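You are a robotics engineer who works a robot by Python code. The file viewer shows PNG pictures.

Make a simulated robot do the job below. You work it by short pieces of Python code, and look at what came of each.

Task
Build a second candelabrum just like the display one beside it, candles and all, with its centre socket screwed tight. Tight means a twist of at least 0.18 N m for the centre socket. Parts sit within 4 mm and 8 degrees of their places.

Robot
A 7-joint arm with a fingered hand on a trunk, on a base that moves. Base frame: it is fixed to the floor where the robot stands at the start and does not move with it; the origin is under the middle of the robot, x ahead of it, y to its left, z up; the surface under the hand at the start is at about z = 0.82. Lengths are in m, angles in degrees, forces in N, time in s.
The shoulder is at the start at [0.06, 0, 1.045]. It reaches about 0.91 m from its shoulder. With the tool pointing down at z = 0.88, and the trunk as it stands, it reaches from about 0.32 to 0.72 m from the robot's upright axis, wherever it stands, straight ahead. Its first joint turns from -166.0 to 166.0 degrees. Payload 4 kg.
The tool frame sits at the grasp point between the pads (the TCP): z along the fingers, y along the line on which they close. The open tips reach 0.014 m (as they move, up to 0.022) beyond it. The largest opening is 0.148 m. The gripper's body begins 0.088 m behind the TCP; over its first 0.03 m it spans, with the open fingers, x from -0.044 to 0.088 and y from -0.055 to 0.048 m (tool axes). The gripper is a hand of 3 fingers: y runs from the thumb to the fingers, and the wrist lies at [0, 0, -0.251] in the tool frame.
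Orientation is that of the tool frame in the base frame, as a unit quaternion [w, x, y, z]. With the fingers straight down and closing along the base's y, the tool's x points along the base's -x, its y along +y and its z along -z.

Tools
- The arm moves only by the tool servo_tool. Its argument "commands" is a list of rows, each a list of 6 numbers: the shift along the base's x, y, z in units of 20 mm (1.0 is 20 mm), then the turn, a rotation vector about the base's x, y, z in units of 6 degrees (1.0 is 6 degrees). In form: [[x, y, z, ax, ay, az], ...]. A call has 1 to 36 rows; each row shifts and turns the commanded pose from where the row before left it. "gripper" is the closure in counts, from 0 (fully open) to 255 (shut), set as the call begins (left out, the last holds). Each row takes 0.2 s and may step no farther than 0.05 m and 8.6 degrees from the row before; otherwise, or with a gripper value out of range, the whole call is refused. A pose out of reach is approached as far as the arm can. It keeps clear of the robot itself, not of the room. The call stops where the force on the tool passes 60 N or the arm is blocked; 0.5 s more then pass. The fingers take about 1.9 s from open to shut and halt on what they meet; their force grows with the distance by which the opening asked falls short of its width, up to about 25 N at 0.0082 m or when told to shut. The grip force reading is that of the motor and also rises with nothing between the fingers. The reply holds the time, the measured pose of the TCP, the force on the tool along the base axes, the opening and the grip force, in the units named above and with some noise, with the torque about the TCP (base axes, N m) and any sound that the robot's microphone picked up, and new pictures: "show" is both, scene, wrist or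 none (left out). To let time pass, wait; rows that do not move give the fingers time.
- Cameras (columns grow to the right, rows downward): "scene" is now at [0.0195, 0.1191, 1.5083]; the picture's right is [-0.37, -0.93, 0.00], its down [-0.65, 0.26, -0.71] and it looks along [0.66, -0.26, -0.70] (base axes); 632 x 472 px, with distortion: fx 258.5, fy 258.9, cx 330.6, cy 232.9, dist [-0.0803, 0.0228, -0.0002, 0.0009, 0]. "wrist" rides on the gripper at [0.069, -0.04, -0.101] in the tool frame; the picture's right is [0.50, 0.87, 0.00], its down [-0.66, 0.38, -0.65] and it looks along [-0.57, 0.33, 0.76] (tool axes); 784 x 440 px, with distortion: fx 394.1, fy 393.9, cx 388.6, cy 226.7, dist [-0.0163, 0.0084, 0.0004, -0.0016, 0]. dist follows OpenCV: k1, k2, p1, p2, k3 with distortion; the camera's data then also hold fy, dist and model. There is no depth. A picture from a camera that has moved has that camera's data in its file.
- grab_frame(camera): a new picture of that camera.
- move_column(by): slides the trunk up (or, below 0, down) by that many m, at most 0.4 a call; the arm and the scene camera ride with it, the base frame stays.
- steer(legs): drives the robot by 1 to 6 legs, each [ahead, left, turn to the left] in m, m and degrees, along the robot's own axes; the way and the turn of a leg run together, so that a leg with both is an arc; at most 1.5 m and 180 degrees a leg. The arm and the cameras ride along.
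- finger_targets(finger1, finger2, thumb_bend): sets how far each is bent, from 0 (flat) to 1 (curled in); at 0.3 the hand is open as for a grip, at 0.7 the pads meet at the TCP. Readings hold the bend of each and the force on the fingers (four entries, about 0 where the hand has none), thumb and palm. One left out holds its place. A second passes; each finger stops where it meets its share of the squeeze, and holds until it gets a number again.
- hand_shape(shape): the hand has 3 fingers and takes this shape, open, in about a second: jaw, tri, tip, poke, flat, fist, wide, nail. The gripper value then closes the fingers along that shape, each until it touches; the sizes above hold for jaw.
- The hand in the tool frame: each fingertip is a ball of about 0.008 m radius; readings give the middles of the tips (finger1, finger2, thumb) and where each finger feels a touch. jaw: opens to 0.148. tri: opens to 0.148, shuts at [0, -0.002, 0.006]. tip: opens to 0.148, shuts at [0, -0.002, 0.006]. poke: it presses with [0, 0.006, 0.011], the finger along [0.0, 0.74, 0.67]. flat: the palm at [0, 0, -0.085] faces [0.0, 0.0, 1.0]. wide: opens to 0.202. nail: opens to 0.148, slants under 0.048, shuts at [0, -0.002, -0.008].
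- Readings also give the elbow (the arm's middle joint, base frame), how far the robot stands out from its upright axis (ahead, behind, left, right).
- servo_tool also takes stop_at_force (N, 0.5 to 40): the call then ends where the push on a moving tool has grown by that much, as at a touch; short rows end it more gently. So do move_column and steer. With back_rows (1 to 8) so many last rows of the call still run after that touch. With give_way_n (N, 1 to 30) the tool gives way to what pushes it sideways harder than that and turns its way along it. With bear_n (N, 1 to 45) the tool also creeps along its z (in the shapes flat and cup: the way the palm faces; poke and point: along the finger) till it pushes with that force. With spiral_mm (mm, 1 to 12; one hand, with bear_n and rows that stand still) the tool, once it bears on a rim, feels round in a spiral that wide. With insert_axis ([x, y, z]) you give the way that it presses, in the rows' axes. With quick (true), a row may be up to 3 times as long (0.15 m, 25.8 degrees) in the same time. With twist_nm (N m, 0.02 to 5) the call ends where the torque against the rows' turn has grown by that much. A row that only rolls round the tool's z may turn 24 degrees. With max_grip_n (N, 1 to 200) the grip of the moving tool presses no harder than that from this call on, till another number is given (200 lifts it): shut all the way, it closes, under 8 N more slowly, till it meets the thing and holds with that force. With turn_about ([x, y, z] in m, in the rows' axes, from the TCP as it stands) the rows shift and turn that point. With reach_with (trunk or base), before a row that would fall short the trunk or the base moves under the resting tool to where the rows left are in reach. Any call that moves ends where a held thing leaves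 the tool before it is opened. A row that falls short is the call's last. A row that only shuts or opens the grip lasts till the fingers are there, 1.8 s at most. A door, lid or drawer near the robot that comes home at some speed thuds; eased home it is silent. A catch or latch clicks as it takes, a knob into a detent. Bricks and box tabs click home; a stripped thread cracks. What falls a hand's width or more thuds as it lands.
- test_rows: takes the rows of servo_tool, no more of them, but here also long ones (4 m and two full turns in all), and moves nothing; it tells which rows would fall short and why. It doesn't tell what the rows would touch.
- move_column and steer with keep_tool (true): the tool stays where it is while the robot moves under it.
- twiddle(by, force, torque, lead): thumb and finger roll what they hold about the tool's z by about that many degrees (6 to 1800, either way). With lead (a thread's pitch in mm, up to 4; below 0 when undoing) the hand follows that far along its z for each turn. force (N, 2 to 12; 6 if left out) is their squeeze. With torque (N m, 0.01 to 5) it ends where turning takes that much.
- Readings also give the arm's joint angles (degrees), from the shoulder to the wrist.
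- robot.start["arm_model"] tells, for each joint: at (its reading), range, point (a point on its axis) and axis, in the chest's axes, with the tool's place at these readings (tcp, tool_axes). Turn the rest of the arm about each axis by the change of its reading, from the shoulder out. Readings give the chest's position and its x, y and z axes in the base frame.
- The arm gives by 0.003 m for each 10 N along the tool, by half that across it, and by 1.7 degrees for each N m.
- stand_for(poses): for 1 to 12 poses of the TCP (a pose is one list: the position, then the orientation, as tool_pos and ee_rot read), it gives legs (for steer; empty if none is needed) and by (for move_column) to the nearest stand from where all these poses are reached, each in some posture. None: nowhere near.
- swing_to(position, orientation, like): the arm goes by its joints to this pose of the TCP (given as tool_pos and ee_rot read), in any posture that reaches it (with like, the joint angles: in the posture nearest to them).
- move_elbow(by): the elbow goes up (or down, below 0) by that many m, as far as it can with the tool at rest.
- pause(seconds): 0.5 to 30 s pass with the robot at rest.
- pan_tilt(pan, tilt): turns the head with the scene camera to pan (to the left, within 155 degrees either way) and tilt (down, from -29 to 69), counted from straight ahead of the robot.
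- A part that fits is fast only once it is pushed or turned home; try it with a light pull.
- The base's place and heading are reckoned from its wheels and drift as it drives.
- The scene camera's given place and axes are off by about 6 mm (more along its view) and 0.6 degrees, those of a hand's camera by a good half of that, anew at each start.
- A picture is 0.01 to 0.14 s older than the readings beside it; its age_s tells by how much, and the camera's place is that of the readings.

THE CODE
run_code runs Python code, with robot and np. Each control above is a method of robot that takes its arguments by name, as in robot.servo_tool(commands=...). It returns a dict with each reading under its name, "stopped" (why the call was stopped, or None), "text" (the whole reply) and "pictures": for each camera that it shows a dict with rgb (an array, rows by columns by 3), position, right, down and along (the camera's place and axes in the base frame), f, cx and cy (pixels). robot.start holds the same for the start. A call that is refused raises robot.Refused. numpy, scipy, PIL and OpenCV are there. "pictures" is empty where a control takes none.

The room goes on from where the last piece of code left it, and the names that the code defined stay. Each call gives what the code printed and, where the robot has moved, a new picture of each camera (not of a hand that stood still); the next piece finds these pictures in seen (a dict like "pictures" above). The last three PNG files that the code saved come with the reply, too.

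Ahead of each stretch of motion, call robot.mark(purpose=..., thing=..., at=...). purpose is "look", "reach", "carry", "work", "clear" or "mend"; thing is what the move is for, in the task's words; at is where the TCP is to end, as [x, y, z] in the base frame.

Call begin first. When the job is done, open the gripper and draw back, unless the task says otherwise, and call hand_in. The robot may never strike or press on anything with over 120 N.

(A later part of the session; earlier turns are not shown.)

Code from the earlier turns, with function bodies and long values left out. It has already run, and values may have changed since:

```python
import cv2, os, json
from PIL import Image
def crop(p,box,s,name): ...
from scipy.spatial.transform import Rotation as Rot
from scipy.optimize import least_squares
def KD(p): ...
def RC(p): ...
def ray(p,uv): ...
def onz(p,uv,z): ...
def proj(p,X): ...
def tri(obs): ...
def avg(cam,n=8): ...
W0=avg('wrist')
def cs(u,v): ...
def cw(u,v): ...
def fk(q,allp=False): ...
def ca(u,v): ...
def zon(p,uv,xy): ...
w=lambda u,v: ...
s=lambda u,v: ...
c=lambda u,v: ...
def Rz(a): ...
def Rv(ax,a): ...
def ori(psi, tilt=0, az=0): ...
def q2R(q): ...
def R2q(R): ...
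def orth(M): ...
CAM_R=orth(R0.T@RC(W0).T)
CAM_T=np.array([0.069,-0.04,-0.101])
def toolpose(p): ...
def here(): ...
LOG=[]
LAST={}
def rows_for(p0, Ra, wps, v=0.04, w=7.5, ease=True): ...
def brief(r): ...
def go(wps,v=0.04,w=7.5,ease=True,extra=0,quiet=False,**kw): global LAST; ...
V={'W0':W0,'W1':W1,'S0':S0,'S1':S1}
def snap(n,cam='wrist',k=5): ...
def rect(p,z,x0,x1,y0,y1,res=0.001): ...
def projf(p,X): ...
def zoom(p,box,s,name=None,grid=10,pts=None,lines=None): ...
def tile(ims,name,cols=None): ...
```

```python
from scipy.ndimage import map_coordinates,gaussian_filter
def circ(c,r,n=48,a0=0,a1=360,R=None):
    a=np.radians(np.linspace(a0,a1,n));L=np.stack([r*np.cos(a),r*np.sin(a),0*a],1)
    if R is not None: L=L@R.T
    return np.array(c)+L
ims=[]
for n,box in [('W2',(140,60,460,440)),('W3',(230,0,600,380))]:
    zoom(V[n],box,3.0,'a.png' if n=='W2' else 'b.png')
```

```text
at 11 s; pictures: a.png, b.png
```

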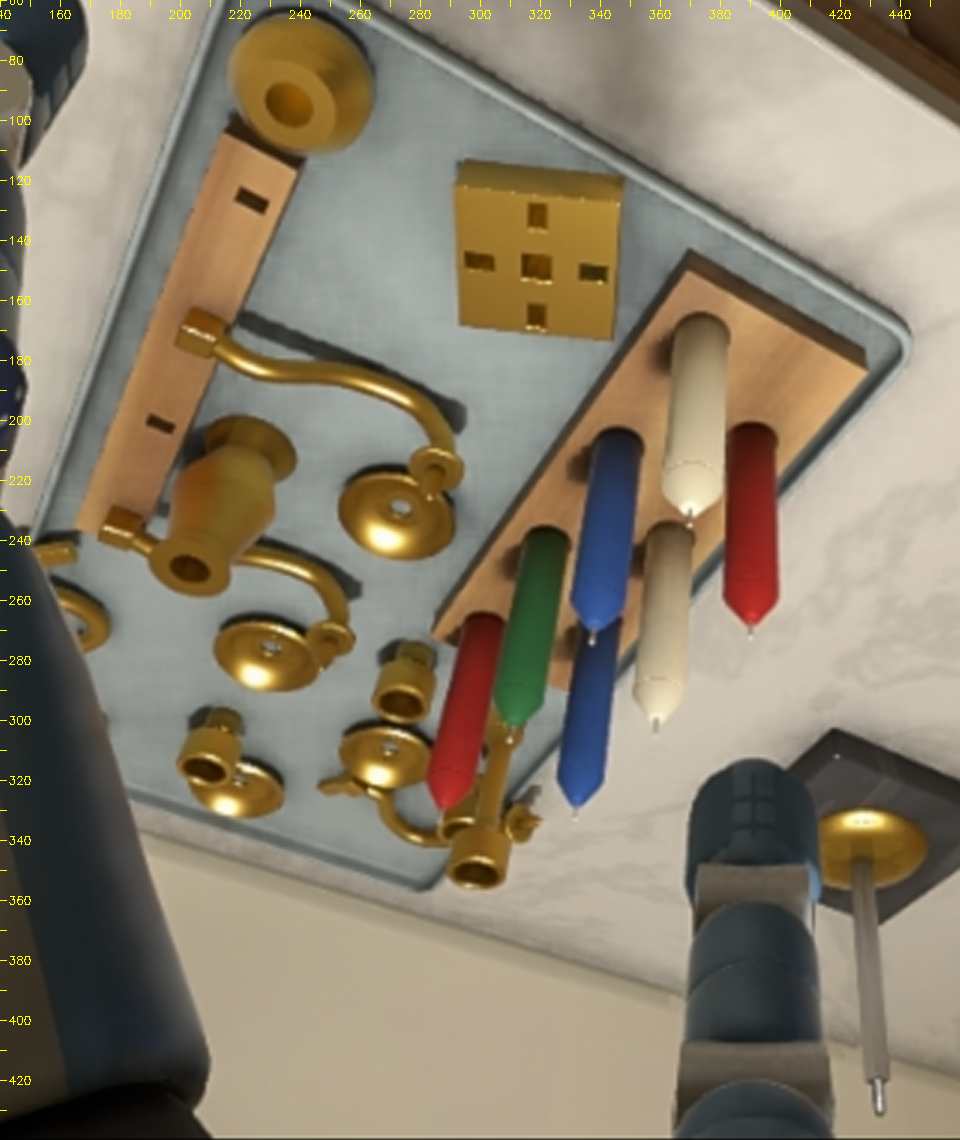

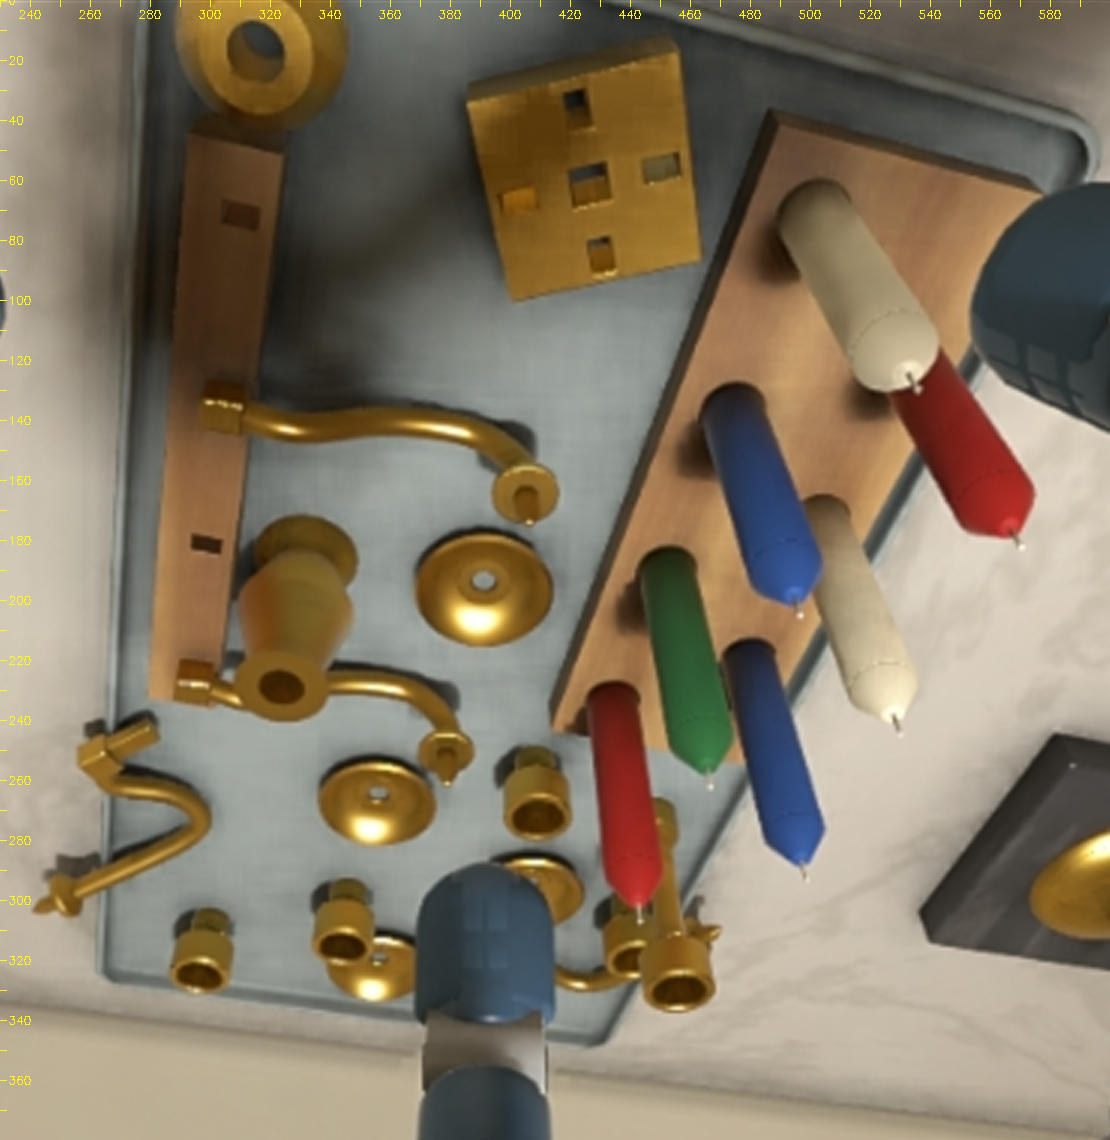

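```python
OBS={}
def add(view,box,s,d):
    for k,(X,Y) in d.items(): OBS.setdefault(k,{})[view]=np.array([box[0]+X/s,box[1]+Y/s])
add('W2',(140,60),3,dict(vase=(189,567),ball=(289,105),slot1=(252,200),slot3=(160,423),hub=(536,267),pan4=(400,508),pan3=(271,648),pan2=(388,749),cup4=(404,704),cup2=(204,769),csock=(477,873),white1=(689,525),redA=(751,636),white2=(657,728),blue1=(592,642),blue2=(576,816),green=(510,742),rackc=(77,528),blkn=(687,265),blkf=(432,633)))
add('W3',(230,0),3,dict(vase=(282,686),ball=(256,51),slot1=(240,215),slot3=(206,544),hub=(589,185),pan4=(484,580),pan3=(379,794),cup4=(537,817),cup2=(342,946),cup1=(198,975),csock=(679,991),white1=(918,390),redA=(1021,546),white2=(900,732),blue1=(800,614),blue2=(807,879),green=(711,787),redB=(641,921),rackc=(148,698),blkn=(779,124),blkf=(556,733)))
add('W4',(320,0),3.5,dict(vase=(277,563),slot3=(117,410),pan4=(553,350),pan3=(481,760),pan2=(745,847),pan1=(548,1017),cup4=(740,712),cup2=(489,999),cup3=(950,919),redB=(1001,777),rackc=(110,689),blkf=(724,567)))
OBS['white2']['W4']=np.array([752.3,52.3])
add('W5',(200,0),2.2,dict(vase=(404,257),slot3=(255,164),pan3=(683,421),pan1=(790,629),cup2=(734,632),cup1=(586,728),cup3=(1191,476),rackc=(332,428),blkf=(888,179)))
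READ={'W2':([0.2981,-0.2566,1.1267],None),'W3':(LOG[0][0],LOG[0][1]),'W4':(LOG[1][0],LOG[1][1]),'W5':(LOG[2][0],LOG[2][1])}
def camv(p,cal,dpos=np.zeros(3),drot=np.zeros(3)):
    t,Rt=toolpose(p); t=t+dpos; Rt=Rot.from_rotvec(drot).as_matrix()@Rt
    Rc=Rt@Rot.from_rotvec(cal[3:6]).as_matrix()@CAM_R
    q=dict(p);q['position']=t+Rt@(CAM_T+cal[:3]);q['right'],q['down'],q['along']=Rc.T;return q
def ba(views,alpha,verbose=True):
    keys=[k for k in OBS if sum(v in views for v in OBS[k])>=2]
    X0=np.array([tri([(V[v],uv) for v,uv in OBS[k].items() if v in views])[0] for k in keys])
    def f(x):
        cams={v:camv(V[v],x[:6],alpha*(np.array(READ[v][0])-toolpose(V[v])[0])) for v in views}
        X=x[6:].reshape(-1,3);res=[]
        for i,k in enumerate(keys):
            for v,uv in OBS[k].items():
                if v in views: res.append((projf(cams[v],X[i])[0]-uv)/0.4)
        return np.concatenate(res+[x[:3]/0.003,x[3:6]/0.005])
    s=least_squares(f,np.r_[np.zeros(6),X0.ravel()],x_scale=1e-3)
    C=np.linalg.inv(s.jac.T@s.jac)
    print('alpha',alpha,'cost',s.cost,'rms px',np.sqrt(np.mean(s.fun[:-6]**2))*.4,'cal mm',s.x[:3]*1e3,'deg',np.degrees(s.x[3:6]),'sd',np.sqrt(np.diag(C))[:3]*1e3,np.degrees(np.sqrt(np.diag(C))[3:6]))
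    return s.x[:6],dict(zip(keys,s.x[6:].reshape(-1,3)))
for al in (1,0.5,0): cal,PTS=ba(['W2','W3','W4','W5'],al)
for k,v in PTS.items(): print(k,v)
```

```text
alpha 1 cost 65.11729719107288 rms px 0.3922253055140377 cal mm [2.945  4.2005 2.1997] deg [ 0.0607 -0.6714 -0.084 ] sd [1.5678 1.4925 2.9762] [0.1105 0.0931 0.1991]
alpha 0.5 cost 55.98110983409899 rms px 0.3674410223117479 cal mm [2.1337 0.533  1.1618] deg [ 0.2992 -0.4167 -0.3785] sd [1.5604 1.4766 2.976 ] [0.1112 0.0937 0.1992]
alpha 0 cost 68.30101933324181 rms px 0.39927837674634553 cal mm [ 1.4587 -3.1636  0.0905] deg [ 0.5359 -0.1606 -0.6954] sd [1.5527 1.4609 2.9757] [0.1118 0.0942 0.1991]
vase [ 0.6153 -0.3237  0.8968]
ball [ 0.4338 -0.35    0.8579]
slot1 [ 0.4808 -0.3529  0.8464]
slot3 [ 0.6014 -0.3584  0.8428]
hub [ 0.4527 -0.2564  0.8485]
pan4 [ 0.6111 -0.2561  0.8246]
pan3 [ 0.7302 -0.2797  0.8292]
pan2 [ 0.7753 -0.2023  0.8319]
cup4 [ 0.703  -0.2146  0.8555]
cup2 [ 0.7986 -0.2848  0.8615]
csock [ 0.7201 -0.1562  0.9211]
white1 [ 0.4506 -0.1889  0.9516]
redA [ 0.4851 -0.1458  0.9507]
white2 [ 0.5532 -0.1458  0.946 ]
blue1 [ 0.5148 -0.1919  0.9518]
blue2 [ 0.6169 -0.1497  0.948 ]
green [ 0.5776 -0.1951  0.954 ]
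rackc [ 0.6783 -0.3773  0.8443]
blkn [ 0.429  -0.207   0.8388]
blkf [ 0.6703 -0.2156  0.8367]
cup1 [ 0.8491 -0.3503  0.85  ]
redB [ 0.6545 -0.1926  0.943 ]
pan1 [ 0.8815 -0.2598  0.803 ]
cup3 [ 0.7799 -0.1525  0.8638]
at 11 s; pictures: none, as the robot has not moved
```

```python
g={'W2':[(110,78),(677,80),(391,335)],'W3':[(168,105),(638,95),(392,310)],'W4':[(214,125),(596,108),(392,295)],'W5':[(252,140),(557,123),(392,280)]}
ims=[]
for v in g:
    for u in g[v]:
        ims.append(zoom(V[v],(u[0]-30,u[1]-25,u[0]+30,u[1]+25),6,grid=0))
    print(v,V[v]['tips'])
tile(ims,'a.png',3)
```

```text
W2 None
W3 [[0.0553, 0.0323, 0.0065], [-0.0552, 0.0317, 0.0065], [-0.0004, -0.0639, 0.0064]]
W4 [[0.0443, 0.0246, 0.0059], [-0.0435, 0.0256, 0.0056], [0.0003, -0.0511, 0.0058]]
W5 [[0.0331, 0.0194, 0.0058], [-0.0333, 0.0194, 0.0062], [-0.0001, -0.0384, 0.0059]]
at 11 s; pictures: a.png
```

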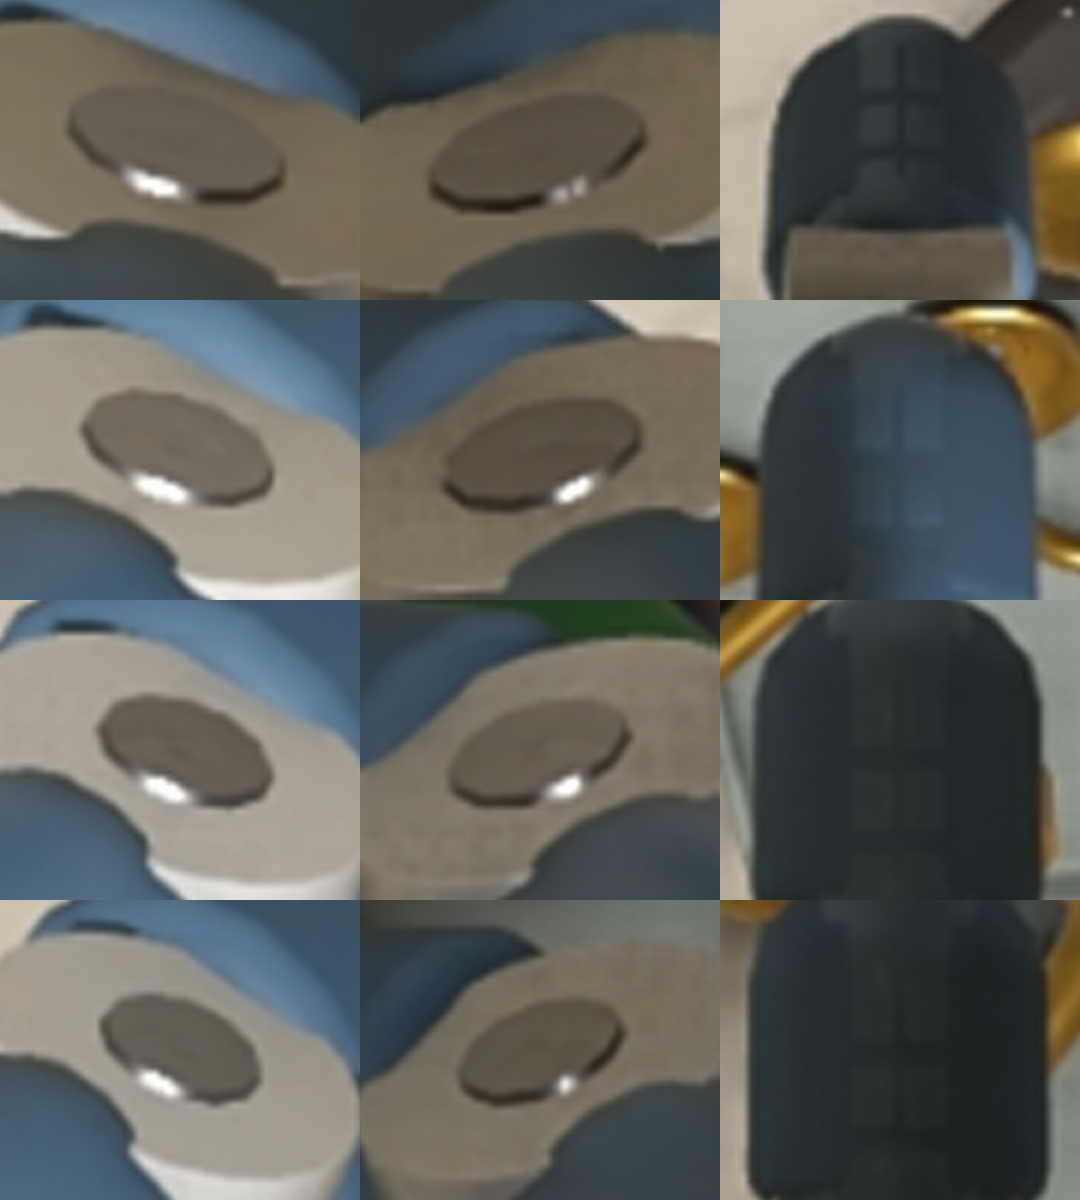

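```python
def gray(im): return im.astype(np.float32).mean(2)
def marble_mask(rgb):
    f=rgb.astype(np.float32);m=(f.mean(2)>105)&(f[...,0]-f[...,2]>4)&(f[...,0]-f[...,2]<0.27*f[...,0])
    return m
def finger_mask(p):
    # rough: everything of the hand, from capsules
    m=np.zeros(p['rgb'].shape[:2],np.uint8)
    cv2.fillPoly(m,[np.array([(0,440),(0,130),(40,10),(180,10),(320,100),(320,180),(190,240),(230,440)])],1)
    cv2.fillPoly(m,[np.array([(784,440),(784,130),(745,10),(600,10),(465,100),(465,180),(590,240),(570,440)])],1)
    cv2.rectangle(m,(355,240),(430,440),1,-1)
    return m>0
def hand_mask(p):
    tips=np.array(p['tips'] or [[0.0708,0.0411,0.0068],[-0.0709,0.0411,0.0055],[0,-0.0822,0.0063]])
    q=dict(p);q['position']=CAM_T;q['right'],q['down'],q['along']=CAM_R.T
    m=np.zeros(p['rgb'].shape[:2],np.uint8)
    uv=projf(q,tips);uj=projf(q,tips*[1.0,1.0,0]+[0,0,-0.016])
    for i,(knee,foot) in {0:((675,185),(665,470)),2:((100,185),(120,470)),1:((391,400),(391,470))}.items():
        wd=(100,120,210) if i!=1 else (64,66,76)
        P_=[uv[i],uj[i],knee,foot]
        for a,b,t in zip(P_[:-1],P_[1:],wd): cv2.line(m,tuple(np.int32(a)),tuple(np.int32(b)),1,t)
    return m>0
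def plane_img(p,z,box,res,mask):
    im,uv=rect(p,z,*box,res);g_=gray(im)
    ok=cv2.remap(mask.astype(np.float32),uv[...,0],uv[...,1],cv2.INTER_NEAREST)>0.5
    w_=ok.astype(np.float32);lg=np.log(g_+5)
    hp=gaussian_filter(lg*w_,1.2)/(gaussian_filter(w_,1.2)+1e-6)-gaussian_filter(lg*w_,6)/(gaussian_filter(w_,6)+1e-6)
    return (hp*w_).astype(np.float32),ok,uv
def match_plane(cams,z,box,res=0.001,h=16,sr=8,step=20,excl=None,thr=0.8):
    PI={}
    for v,p in cams.items():
        hp,ok,uv=plane_img(p,z,box,res,marble_mask(p['rgb'])&~hand_mask(p))
        if excl is not None: ok&=~excl
        PI[v]=(hp,cv2.erode(ok.astype(np.uint8),np.ones((2*h+3,2*h+3),np.uint8),borderValue=0)>0,uv)
    H,W=hp.shape;out=[]
    for i in range(h+sr,H-h-sr,step):
        for j in range(h+sr,W-h-sr,step):
            vs=[v for v in PI if PI[v][1][i,j]]
            if len(vs)<2: continue
            v0=min(vs,key=lambda v:np.linalg.norm(cams[v]['position']-[box[1]-i*res,box[3]-j*res,z]))
            T=PI[v0][0][i-h:i+h+1,j-h:j+h+1]
            gy,gx=np.gradient(T);ev=np.linalg.eigvalsh([[np.mean(gx*gx),np.mean(gx*gy)],[np.mean(gx*gy),np.mean(gy*gy)]])
            if ev[0]<0.25*ev[1] or T.std()<0.003: continue
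            o={v0:PI[v0][2][i,j].astype(float)}
            for v in vs:
                if v==v0: continue
                c=cv2.matchTemplate(PI[v][0][i-h-sr:i+h+sr+1,j-h-sr:j+h+sr+1],T,cv2.TM_CCOEFF_NORMED)
                a,b=np.unravel_index(c.argmax(),c.shape)
                if c[a,b]<thr or min(a,b)==0 or max(a,b)==2*sr: continue
                Hh=np.array([[c[a+1,b]+c[a-1,b]-2*c[a,b],(c[a+1,b+1]+c[a-1,b-1]-c[a+1,b-1]-c[a-1,b+1])/4],[0,c[a,b+1]+c[a,b-1]-2*c[a,b]]]);Hh[1,0]=Hh[0,1]
                d=-np.linalg.solve(Hh,[(c[a+1,b]-c[a-1,b])/2,(c[a,b+1]-c[a,b-1])/2])
                if np.abs(d).max()>1: continue
                ii,jj=i+a-sr+d[0],j+b-sr+d[1]
                o[v]=projf(cams[v],[box[1]-ii*res,box[3]-jj*res,z])[0]
            if len(o)>1: out.append(o)
    return out,PI
box=(0.36,0.94,-0.8,0.3)
X,Y=np.meshgrid(np.arange(box[1],box[0],-.001),np.arange(box[3],box[2],-.001),indexing='ij')
excl=(Y>-0.42)&(Y<-0.08)
cams={v:V[v] for v in ['W0','W1','W2','W3','W4','W5']}
for v in ('W0','W1'): V[v]['tips']=None
MM,PI=match_plane(cams,0.82,box,excl=excl,thr=0.7)
from collections import Counter
print(Counter(tuple(sorted(o)) for o in MM))
tile([cv2.resize(np.clip(128+PI[v][0]*3000,0,255).astype(np.uint8),None,fx=.55,fy=.55,interpolation=cv2.INTER_AREA)[...,None].repeat(3,2) for v in ['W2','W3','W4','W5']],'a.png',2)
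```

```text
Counter({('W0', 'W1', 'W2'): 65, ('W4', 'W5'): 24, ('W1', 'W2'): 21, ('W0', 'W3'): 8, ('W0', 'W1', 'W2', 'W3'): 5, ('W1', 'W2', 'W3'): 4, ('W3', 'W4'): 2, ('W3', 'W4', 'W5'): 1})
at 11 s; pictures: a.png
```

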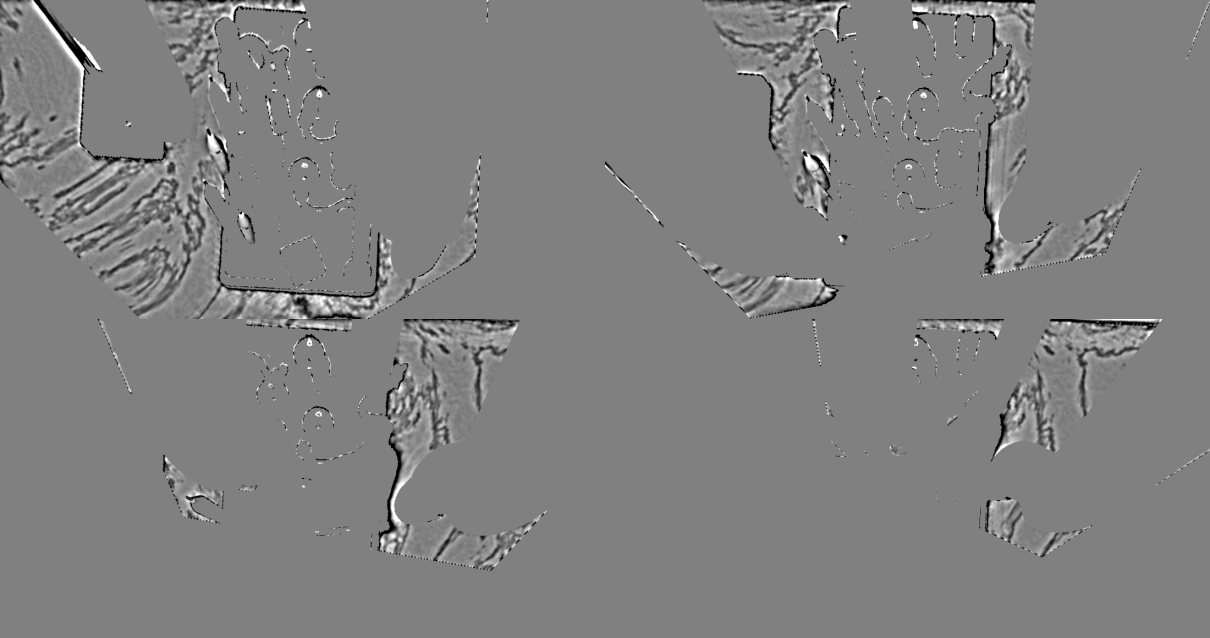

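```python
from scipy.sparse import lil_matrix
dd={'W2':[(177,142),(177.5,149),391.2],'W3':[(178.5,145),(183,150),391.75],'W4':[(186,148.5),(179.5,149),391.7],'W5':[(181,146),(181.5,148.5),391.7]}
V['W2']['tips']=[[0.0708,0.0411,0.0068],[-0.0709,0.0411,0.0055],[0,-0.0822,0.0063]]
DISC={v:[np.array(g[v][i])-[30,25]+np.array(dd[v][i])/6 for i in (0,1)] for v in dd}
def camtool(cal):
    q=dict(W0);q['position']=CAM_T+cal[:3];q['right'],q['down'],q['along']=(Rot.from_rotvec(cal[3:6]).as_matrix()@CAM_R).T;return q
LEVEL=[['white1','redA','white2','blue1','blue2','green','redB'],['pan1','pan2','pan3','pan4'],['cup1','cup2','cup3','cup4'],['slot1','slot3','rackc'],['blkn','blkf']]
READ['W0']=([0.2096,-0.2557,1.1283],None);READ['W1']=([0.2987,-0.2557,1.1284],None)
def onz_many(p,uv,z):
    K,D=KD(p);n=cv2.undistortPointsIter(np.array(uv,float).reshape(-1,1,2),K,D,None,None,(3,30,1e-9))[:,0]
    d=np.c_[n,np.ones(len(n))]@RC(p);return p['position']+d*((z-p['position'][2])/d[:,2])[:,None]
def BA(views,MM,sp=0.0007,sr_=0.05,alpha=0.0,x0=None,loose=('W0',)):
    keys=[k for k in OBS if sum(v in views for v in OBS[k])>=2]
    X0=np.array([tri([(V[v],uv) for v,uv in OBS[k].items() if v in views])[0] for k in keys])
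    mm=[{v:u for v,u in o.items() if v in views} for o in MM];mm=[o for o in mm if len(o)>1]
    mi={v:(np.array([i for i,o in enumerate(mm) if v in o],int),np.array([o[v] for o in mm if v in o]).reshape(-1,2)) for v in views}
    cnt=np.array([len(o) for o in mm])
    oi={v:(np.array([i for i,k in enumerate(keys) if v in OBS[k]],int),np.array([OBS[k][v] for k in keys if v in OBS[k]]).reshape(-1,2)) for v in views}
    nv=len(views);nd=len(DISC)
    def unpack(x): return x[:6],x[6],x[7:7+6*nv].reshape(nv,6),x[7+6*nv:9+6*nv+nd],x[9+6*nv+nd:].reshape(-1,3)
    def cams_of(x):
        cal,zt,dp,fg,X=unpack(x)
        return {v:camv(V[v],cal,alpha*(np.array(READ[v][0])-toolpose(V[v])[0])+dp[i,:3],dp[i,3:]) for i,v in enumerate(views)}
    def f(x,parts=False):
        cal,zt,dp,fg,X=unpack(x);cams=cams_of(x);r1=[];r2=[];r3=[]
        for v in views:
            if len(oi[v][0]): r1.append(((projf(cams[v],X[oi[v][0]])-oi[v][1])/0.35).ravel())
        M=np.zeros((len(mm),3))
        for v in views:
            if len(mi[v][0]): M[mi[v][0]]+=onz_many(cams[v],mi[v][1],zt)
        M/=cnt[:,None]
        for v in views:
            if len(mi[v][0]): r2.append(((projf(cams[v],M[mi[v][0]])-mi[v][1])/0.3).ravel())
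        ct=camtool(cal);L,dt=fg[:2]
        for j,v in enumerate(DISC):
            tp=np.array(V[v]['tips']);a=fg[2+j]
            for tip,th,sg,uv in ((tp[2],-90,1,DISC[v][0]),(tp[0],30,-1,DISC[v][1])):
                r3.append((projf(ct,tip+Rz(th)@[L*np.sin(a),sg*dt,-L*np.cos(a)])[0]-uv)/0.5)
            r3.append([(projf(ct,tp[1])[0,0]-dd[v][2])/0.4])
        lv=[]
        for grp in LEVEL:
            zs=np.array([X[keys.index(k),2] for k in grp if k in keys]);lv.append((zs-zs.mean())/0.0003)
        pr=[cal[:3]/0.0025,cal[3:]/np.radians(0.3)]
        for i,v in enumerate(views):
            s_=np.r_[[sp]*3,[np.radians(sr_)]*3]
            if v in loose: s_=s_*[5,5,1,1,1,6]
            pr.append(dp[i]/s_)
        R_=[np.concatenate(r) for r in (r1,r2,r3,lv,pr)]
        return R_ if parts else np.concatenate(R_)
    x0=np.r_[np.zeros(6),0.82,np.zeros(6*nv),0.02,0.009,np.zeros(nd),X0.ravel()]
    s=least_squares(f,x0,x_scale=1e-3,loss='soft_l1',f_scale=2.0)
    C=np.sqrt(np.diag(np.linalg.pinv(s.jac.T@s.jac)));cal,zt,dp,fg,X=unpack(s.x)
    print('cost',round(s.cost,1),'rms',[round(float(np.sqrt(np.mean(r**2))),2) for r in f(s.x,True)],'zt',zt,'+-',C[6])
    print(' cal mm',cal[:3]*1e3,'deg',np.degrees(cal[3:]),'sd',C[:3]*1e3,np.degrees(C[3:6]));print(' fg',fg)
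    for i,v in enumerate(views): print(' ',v,'dp',(dp[i,:3]*1e3).round(2),np.degrees(dp[i,3:]).round(3),'read-cam',((np.array(READ[v][0])-toolpose(V[v])[0])*1e3).round(1))
    return cal,zt,cams_of(s.x),dict(zip(keys,X))
cal,ZT,CAMS,PTS=BA(['W0','W1','W2','W3','W4','W5'],MM,sp=0.001,sr_=0.1)
for k,v in PTS.items(): print(k,v)
```

```text
cost 456.5 rms [0.99, 0.29, 14.52, 0.15, 4.2] zt 0.7511325167158445 +- 0.006879199464550888
 cal mm [ 3.1217 -5.1914 67.1641] deg [-0.2252 -0.1262 -0.508 ] sd [1.174  0.6292 6.7299] [0.1358 0.1009 0.0804]
 fg [-0.0235  0.0319  0.531   0.023  -0.213  -0.4579]
  W0 dp [ 1.26 -1.63  1.01] [-0.017 -0.05   0.003] read-cam [ 0.1 -0.9  1.2]
  W1 dp [ 0.72  1.09 -0.08] [-0.002 -0.083  0.099] read-cam [1.4 1.1 0.3]
  W2 dp [-0.27  0.04  0.72] [-0.058 -0.011  0.013] read-cam [ 0.8 -1.2  0.1]
  W3 dp [ 0.53 -0.78 -0.15] [-0.064 -0.02   0.058] read-cam [-0.  -2.1  0.6]
  W4 dp [-0.95 -0.12 -0.75] [ 0.033  0.082 -0.072] read-cam [ 0.6  0.4 -0.2]
  W5 dp [-0.11 -0.09 -0.68] [-0.018 -0.005 -0.058] read-cam [ 2.2  1.1 -0.7]
vase [ 0.614  -0.3226  0.8296]
ball [ 0.4343 -0.3488  0.786 ]
slot1 [ 0.4817 -0.3516  0.7749]
slot3 [ 0.6006 -0.3568  0.7748]
hub [ 0.4539 -0.2539  0.7774]
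pan4 [ 0.6091 -0.2544  0.7601]
pan3 [ 0.7325 -0.2782  0.7602]
pan2 [ 0.7816 -0.1989  0.7602]
cup4 [ 0.7005 -0.2138  0.7919]
cup2 [ 0.8032 -0.2838  0.7919]
csock [ 0.7283 -0.1527  0.8506]
white1 [ 0.4513 -0.1869  0.8833]
redA [ 0.4861 -0.1435  0.8832]
white2 [ 0.5506 -0.1468  0.8832]
blue1 [ 0.5166 -0.1899  0.8833]
blue2 [ 0.6166 -0.1492  0.8832]
green [ 0.5826 -0.1924  0.8833]
rackc [ 0.6788 -0.3767  0.775 ]
blkn [ 0.4298 -0.2038  0.7687]
blkf [ 0.6714 -0.2135  0.7688]
cup1 [ 0.8379 -0.3479  0.7919]
redB [ 0.6476 -0.195   0.8832]
pan1 [ 0.8533 -0.2617  0.7602]
cup3 [ 0.7888 -0.1464  0.792 ]
at 11 s; pictures: none, as the robot has not moved
```

```python
ct=camtool(np.zeros(6))
for v in DISC:
    tp=np.array(V[v]['tips'])
    for tip,th,sg,uv in ((tp[2],-90,1,DISC[v][0]),(tp[0],30,-1,DISC[v][1])):
        o,d=ray(ct,uv);n=Rz(th)@[0,sg,0];t=(0.01+tip@n-o@n)/(d@n);X=o+t*d
        print(v,th,uv,(Rz(th).T@(X-tip)*1e3).round(1))
ims=[]
for v in ('W2','W5'):
    tp=np.array(V[v]['tips']);ls=[]
    for t in tp:
        d=(t-ct['position']);d/=np.linalg.norm(d);Rr=Rot.align_vectors([d],[[0,0,1]])[0].as_matrix();ls.append(projf(ct,circ(t,0.008,R=Rr)))
    ims.append(zoom(V[v],(0,0,784,440),1.3,lines=ls,pts=projf(ct,tp),grid=0))
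tile(ims,'a.png',1)
```

```text
W2 -90 [109.5     76.6667] [ -4.2  10.  -18.7]
W2 30 [676.5833  79.8333] [ -2.7 -10.  -21.3]
W3 -90 [167.75   104.1667] [  1.7  10.  -18.6]
W3 30 [638.5  95. ] [  7.6 -10.  -20.1]
W4 -90 [215.   124.75] [  3.4  10.  -18.6]
W4 30 [595.9167 107.8333] [ 12.  -10.  -18.8]
W5 -90 [252.1667 139.3333] [  7.2  10.  -17.1]
W5 30 [557.25 122.75] [ 15.8 -10.  -15.9]
at 11 s; pictures: a.png
```

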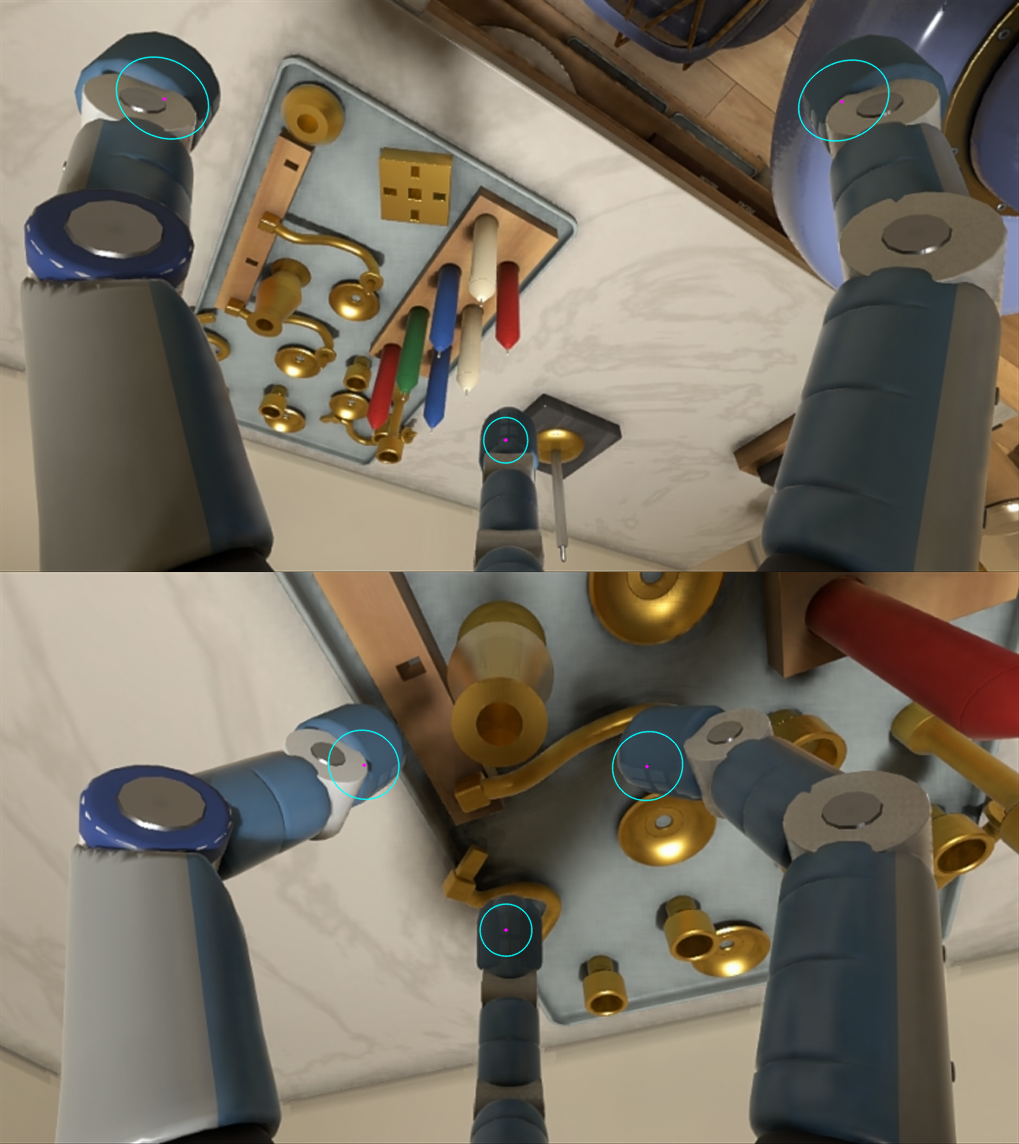

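```python
def BA(views,MM,sp=0.0007,sr_=0.05,alpha=0.0,loose=('W0',),extra=None,verbose=True):
    keys=[k for k in OBS if sum(v in views for v in OBS[k])>=2]
    X0=np.array([tri([(V[v],uv) for v,uv in OBS[k].items() if v in views])[0] for k in keys])
    mm=[{v:u for v,u in o.items() if v in views} for o in MM];mm=[o for o in mm if len(o)>1]
    mi={v:(np.array([i for i,o in enumerate(mm) if v in o],int),np.array([o[v] for o in mm if v in o]).reshape(-1,2)) for v in views}
    cnt=np.array([len(o) for o in mm])
    oi={v:(np.array([i for i,k in enumerate(keys) if v in OBS[k]],int),np.array([OBS[k][v] for k in keys if v in OBS[k]]).reshape(-1,2)) for v in views}
    nv=len(views)
    def unpack(x): return x[:6],x[6],x[7:7+6*nv].reshape(nv,6),x[7+6*nv:].reshape(-1,3)
    def cams_of(x):
        cal,zt,dp,X=unpack(x)
        return {v:camv(V[v],cal,alpha*(np.array(READ[v][0])-toolpose(V[v])[0])+dp[i,:3],dp[i,3:]) for i,v in enumerate(views)}
    def f(x,parts=False):
        cal,zt,dp,X=unpack(x);cams=cams_of(x);r1=[];r2=[];r3=[]
        for v in views:
            if len(oi[v][0]): r1.append(((projf(cams[v],X[oi[v][0]])-oi[v][1])/0.35).ravel())
        M=np.zeros((len(mm),3))
        for v in views:
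            if len(mi[v][0]): M[mi[v][0]]+=onz_many(cams[v],mi[v][1],zt)
        M/=cnt[:,None]
        for v in views:
            if len(mi[v][0]): r2.append(((projf(cams[v],M[mi[v][0]])-mi[v][1])/0.15).ravel())
        ct=camtool(cal)
        for v in dd: r3.append([(projf(ct,np.array(V[v]['tips'])[1])[0,0]-dd[v][2])/0.8])
        if extra: r3.append(extra(cal,zt))
        lv=[]
        for grp in LEVEL:
            zs=np.array([X[keys.index(k),2] for k in grp if k in keys]);lv.append((zs-zs.mean())/0.0003)
        pr=[cal[:3]/0.0025,cal[3:]/np.radians(0.3)]
        for i,v in enumerate(views):
            s_=np.r_[[sp]*3,[np.radians(sr_)]*3]
            if v in loose: s_=s_*[5,5,1,1,1,6]
            pr.append(dp[i]/s_)
        R_=[np.concatenate(r) for r in (r1,r2,r3,lv,pr)]
        return R_ if parts else np.concatenate(R_)
    x0=np.r_[np.zeros(6),0.82,np.zeros(6*nv),X0.ravel()]
    s=least_squares(f,x0,x_scale=1e-3,loss='soft_l1',f_scale=2.0)
    C=np.sqrt(np.diag(np.linalg.pinv(s.jac.T@s.jac)));cal,zt,dp,X=unpack(s.x)
    print('cost',round(s.cost,1),'rms',[round(float(np.sqrt(np.mean(r**2))),2) for r in f(s.x,True)],'zt',round(zt,4),'+-',round(C[6],4))
    print(' cal mm',cal[:3]*1e3,'deg',np.degrees(cal[3:]),'sd',C[:3]*1e3,np.degrees(C[3:6]))
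    if verbose:
      for i,v in enumerate(views): print(' ',v,'dp',(dp[i,:3]*1e3).round(2),np.degrees(dp[i,3:]).round(3),'read-cam',((np.array(READ[v][0])-toolpose(V[v])[0])*1e3).round(1))
    return cal,zt,cams_of(s.x),dict(zip(keys,X))
vs=['W0','W1','W2','W3','W4','W5']
for al in (1,0.5,0): cal,ZT,CAMS,PTS=BA(vs,MM,sp=0.0007,sr_=0.07,alpha=al,verbose=al==0)
for k,v in PTS.items(): print(k,v)
```

```text
cost 136.5 rms [1.01, 0.56, 0.73, 0.17, 0.59] zt 0.8159 +- 0.0027
 cal mm [-1.6447 -0.1212 -0.0327] deg [ 0.1213 -0.1953 -0.04  ] sd [1.1355 1.1556 2.4993] [0.1029 0.0769 0.2151]
cost 135.5 rms [1.01, 0.56, 0.76, 0.17, 0.53] zt 0.8167 +- 0.0027
 cal mm [-0.8313 -0.7735 -0.0391] deg [ 0.1296 -0.1975 -0.106 ] sd [1.1196 1.1595 2.4993] [0.1033 0.0768 0.2165]
cost 139.0 rms [1.01, 0.56, 0.78, 0.17, 0.67] zt 0.8174 +- 0.0028
 cal mm [-0.0193 -1.4108 -0.0394] deg [ 0.1382 -0.1963 -0.1649] sd [1.1474 1.1919 2.4994] [0.104  0.0775 0.2227]
  W0 dp [ 1.53 -1.    0.48] [-0.001 -0.02  -0.052] read-cam [ 0.1 -0.9  1.2]
  W1 dp [ 0.84  1.   -0.26] [-0.005 -0.034  0.073] read-cam [1.4 1.1 0.3]
  W2 dp [-0.13 -0.14  0.55] [-0.048  0.044 -0.014] read-cam [ 0.8 -1.2  0.1]
  W3 dp [-0.04 -1.01  0.34] [-0.006 -0.014  0.054] read-cam [-0.  -2.1  0.6]
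  W4 dp [-1.07 -0.19 -0.54] [ 0.056  0.048 -0.071] read-cam [ 0.6  0.4 -0.2]
  W5 dp [ 0.25  0.38 -0.59] [-0.022 -0.066 -0.025] read-cam [ 2.2  1.1 -0.7]
vase [ 0.6188 -0.3238  0.8957]
ball [ 0.4378 -0.349   0.8527]
slot1 [ 0.4855 -0.3523  0.8413]
slot3 [ 0.6048 -0.3583  0.8412]
hub [ 0.458  -0.254   0.8434]
pan4 [ 0.6139 -0.2557  0.826 ]
pan3 [ 0.7374 -0.2803  0.826 ]
pan2 [ 0.7866 -0.2013  0.8261]
cup4 [ 0.7055 -0.2155  0.8579]
cup2 [ 0.8082 -0.2862  0.8579]
csock [ 0.7342 -0.1538  0.916 ]
white1 [ 0.4564 -0.1859  0.9485]
redA [ 0.4915 -0.1426  0.9484]
white2 [ 0.5565 -0.1462  0.9483]
blue1 [ 0.522  -0.1893  0.9484]
blue2 [ 0.6226 -0.1492  0.9483]
green [ 0.5885 -0.1922  0.9484]
rackc [ 0.6831 -0.3787  0.8414]
blkn [ 0.4342 -0.2038  0.8346]
blkf [ 0.6764 -0.215   0.8346]
cup1 [ 0.8429 -0.3506  0.8579]
redB [ 0.6538 -0.1954  0.9484]
pan1 [ 0.858  -0.2645  0.826 ]
cup3 [ 0.7937 -0.1488  0.858 ]
at 11 s; pictures: none, as the robot has not moved
```

```python
ALPHA=0.55
cal,ZT,CAMS,PTS=BA(vs,MM,sp=0.0005,sr_=0.07,alpha=ALPHA,verbose=False)
CAL=cal.copy()
def here():
    t,R=toolpose(robot.grab_frame(camera='wrist')['pictures']['wrist'])
    return t+ALPHA*(np.array(LAST['tool_pos'])-t),R
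def snap(n,cam='wrist',k=5):
    V[n]=avg(cam,k)
    if cam=='wrist':
        V[n]['tips']=LAST.get('fingertips');READ[n]=(LAST['tool_pos'],LAST['ee_rot'])
        t,R=toolpose(V[n]);d=ALPHA*(np.array(LAST['tool_pos'])-t);V[n]['tcp']=t+d;V[n]['R']=R
        CAMS[n]=camv(V[n],CAL,d);return CAMS[n]
    CAMS[n]=V[n];return V[n]
def rev(p,c,prof,R=None,n=40): return [projf(p,circ(np.array(c)+(np.eye(3) if R is None else R)@[0,0,h],r,n,R=R)) for r,h in prof]
def around(p,X,hw,s,hh=None,**k):
    u,v=projf(p,X)[0];hh=hh or hw;return zoom(p,(u-hw,v-hh,u+hw,v+hh),s,**k)
c=PTS['vase'];print(c)
VASE=[(0.0145,0),(0.0071,0),(0.0115,-0.008),(0.0185,-0.046),(0.0175,-0.072)]
tile([around(CAMS[v],c-[0,0,.035],hw,250/hw,lines=rev(CAMS[v],c,VASE),grid=0) for v,hw in (('W0',40),('W2',45),('W3',50),('W5',80))],'a.png',2)
p=CAMS['W2']
for zb in (0.845,0.85,0.855):
    b=onz(p,(427.3,345.3),zb);print(b,zon(p,(433.3,431),b[:2]),zon(p,(432,420),b[:2]))
print(tri([(p,(433.3,431)),(V['S0'],cs(147,172)),]))
tile([zoom(p,(390,295,490,440),6),zoom(CAMS['W1'],(390,295,490,440),6)],'b.png')
```

```text
cost 137.1 rms [1.02, 0.56, 0.76, 0.17, 0.58] zt 0.8168 +- 0.0027
 cal mm [-0.7313 -0.8668 -0.0201] deg [ 0.135  -0.2211 -0.129 ] sd [1.0232 1.1078 2.4989] [0.1013 0.0695 0.2078]
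[ 0.6209 -0.3239  0.8952]
[0.7207 0.0654 0.845 ] (np.float64(0.9885), np.float64(0.001)) (np.float64(0.9726), np.float64(0.0017))
[0.7143 0.0607 0.85  ] (np.float64(0.9916), np.float64(0.001)) (np.float64(0.9759), np.float64(0.0017))
[0.7079 0.056  0.855 ] (np.float64(0.9947), np.float64(0.001)) (np.float64(0.9792), np.float64(0.0016))
(array([0.7335, 0.0703, 0.9881]), [array([-1.6,  3.4]), array([0. , 1.6])])
at 11 s; pictures: a.png, b.png
```

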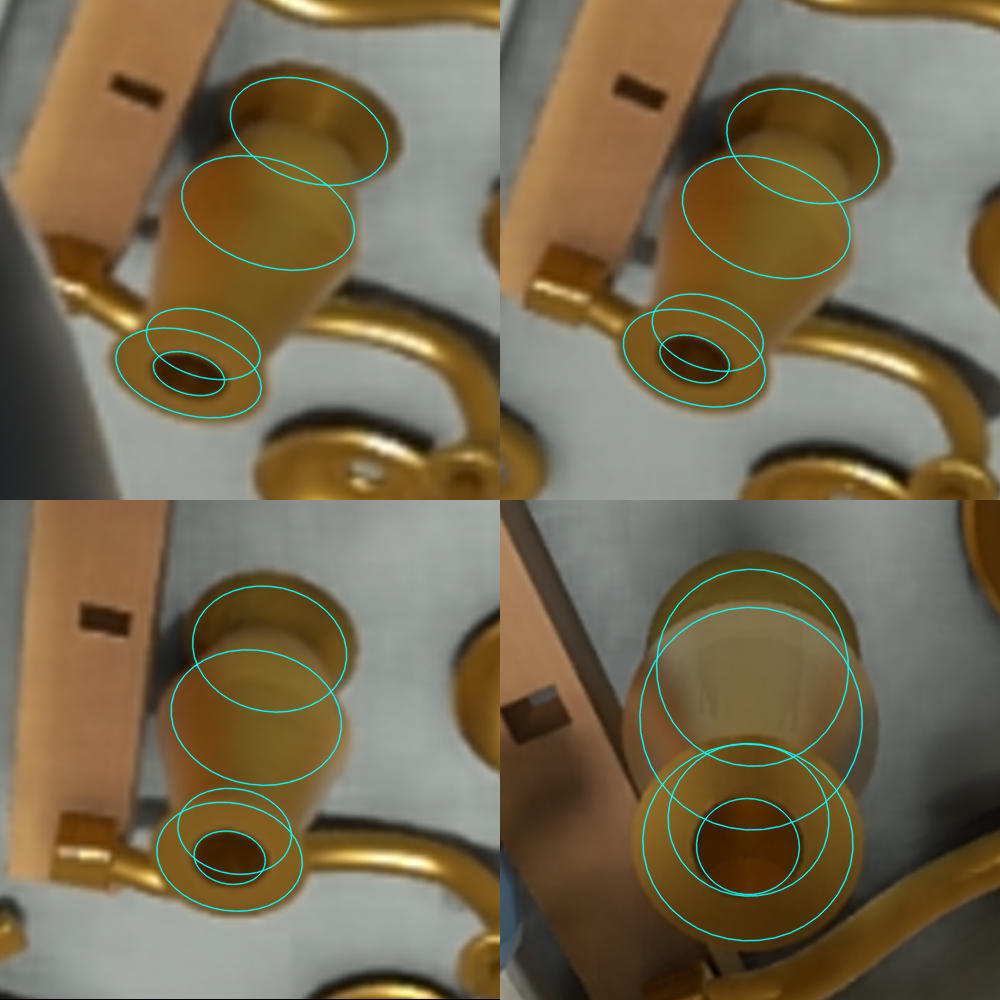

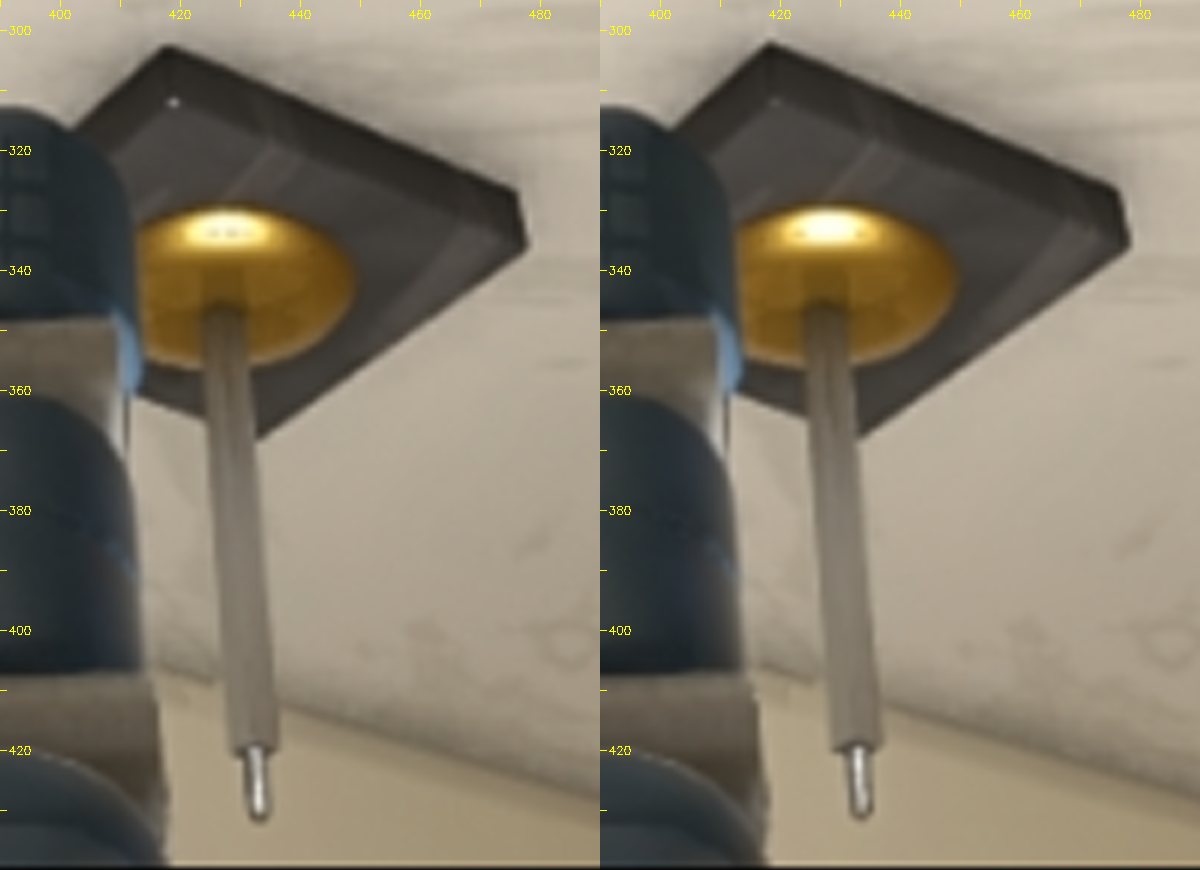

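```python
def cnt(gap): return int(round(255*(1-gap/0.148)))
go([([0.6209,-0.3239,0.890],ori(-55))],gripper=cnt(0.046),v=0.03)
c6=snap('W6')
def grip(n,val=255,rows=1):
    global LAST
    LAST=robot.servo_tool(commands=[[0.]*6]*rows,gripper=val,max_grip_n=n);brief(LAST);print('   tips',LAST['fingertips']);return LAST
VASE=[(0.016,0),(0.0074,0),(0.021,-0.046),(0.020,-0.075)]
around(c6,PTS['vase']-[0,0,.02],150,3,lines=rev(c6,PTS['vase'],VASE),name='a.png')
print(V['W6']['tcp'],onz(c6,projf(c6,PTS['vase'])[0],0.8952))
```

```text
t 12.1 stop None pos [0.6201, -0.3256, 0.889] F [0.6, 0.1, 0.6] T [-0.04, -0.02, 0.02] gap 0.0453 grip 0.0 ff [0.0, 0.0, 0.0, 0.0, 0.1, 0.1] q [15.6, 59.6, -33.8, 73.1, 34.8, 57.4, -89.6] chest z 1.145
   >> joints allow a turn about the tool's z of: [270.0, -130.0]
   at [ 0.6202 -0.3254  0.8888] err mm [-0.7 -1.5 -1.2] deg [-0.1  -0.03 -0.19]
[ 0.6202 -0.3254  0.8888] [ 0.6209 -0.3239  0.8952]
at 12 s; pictures: scene, wrist, a.png
```

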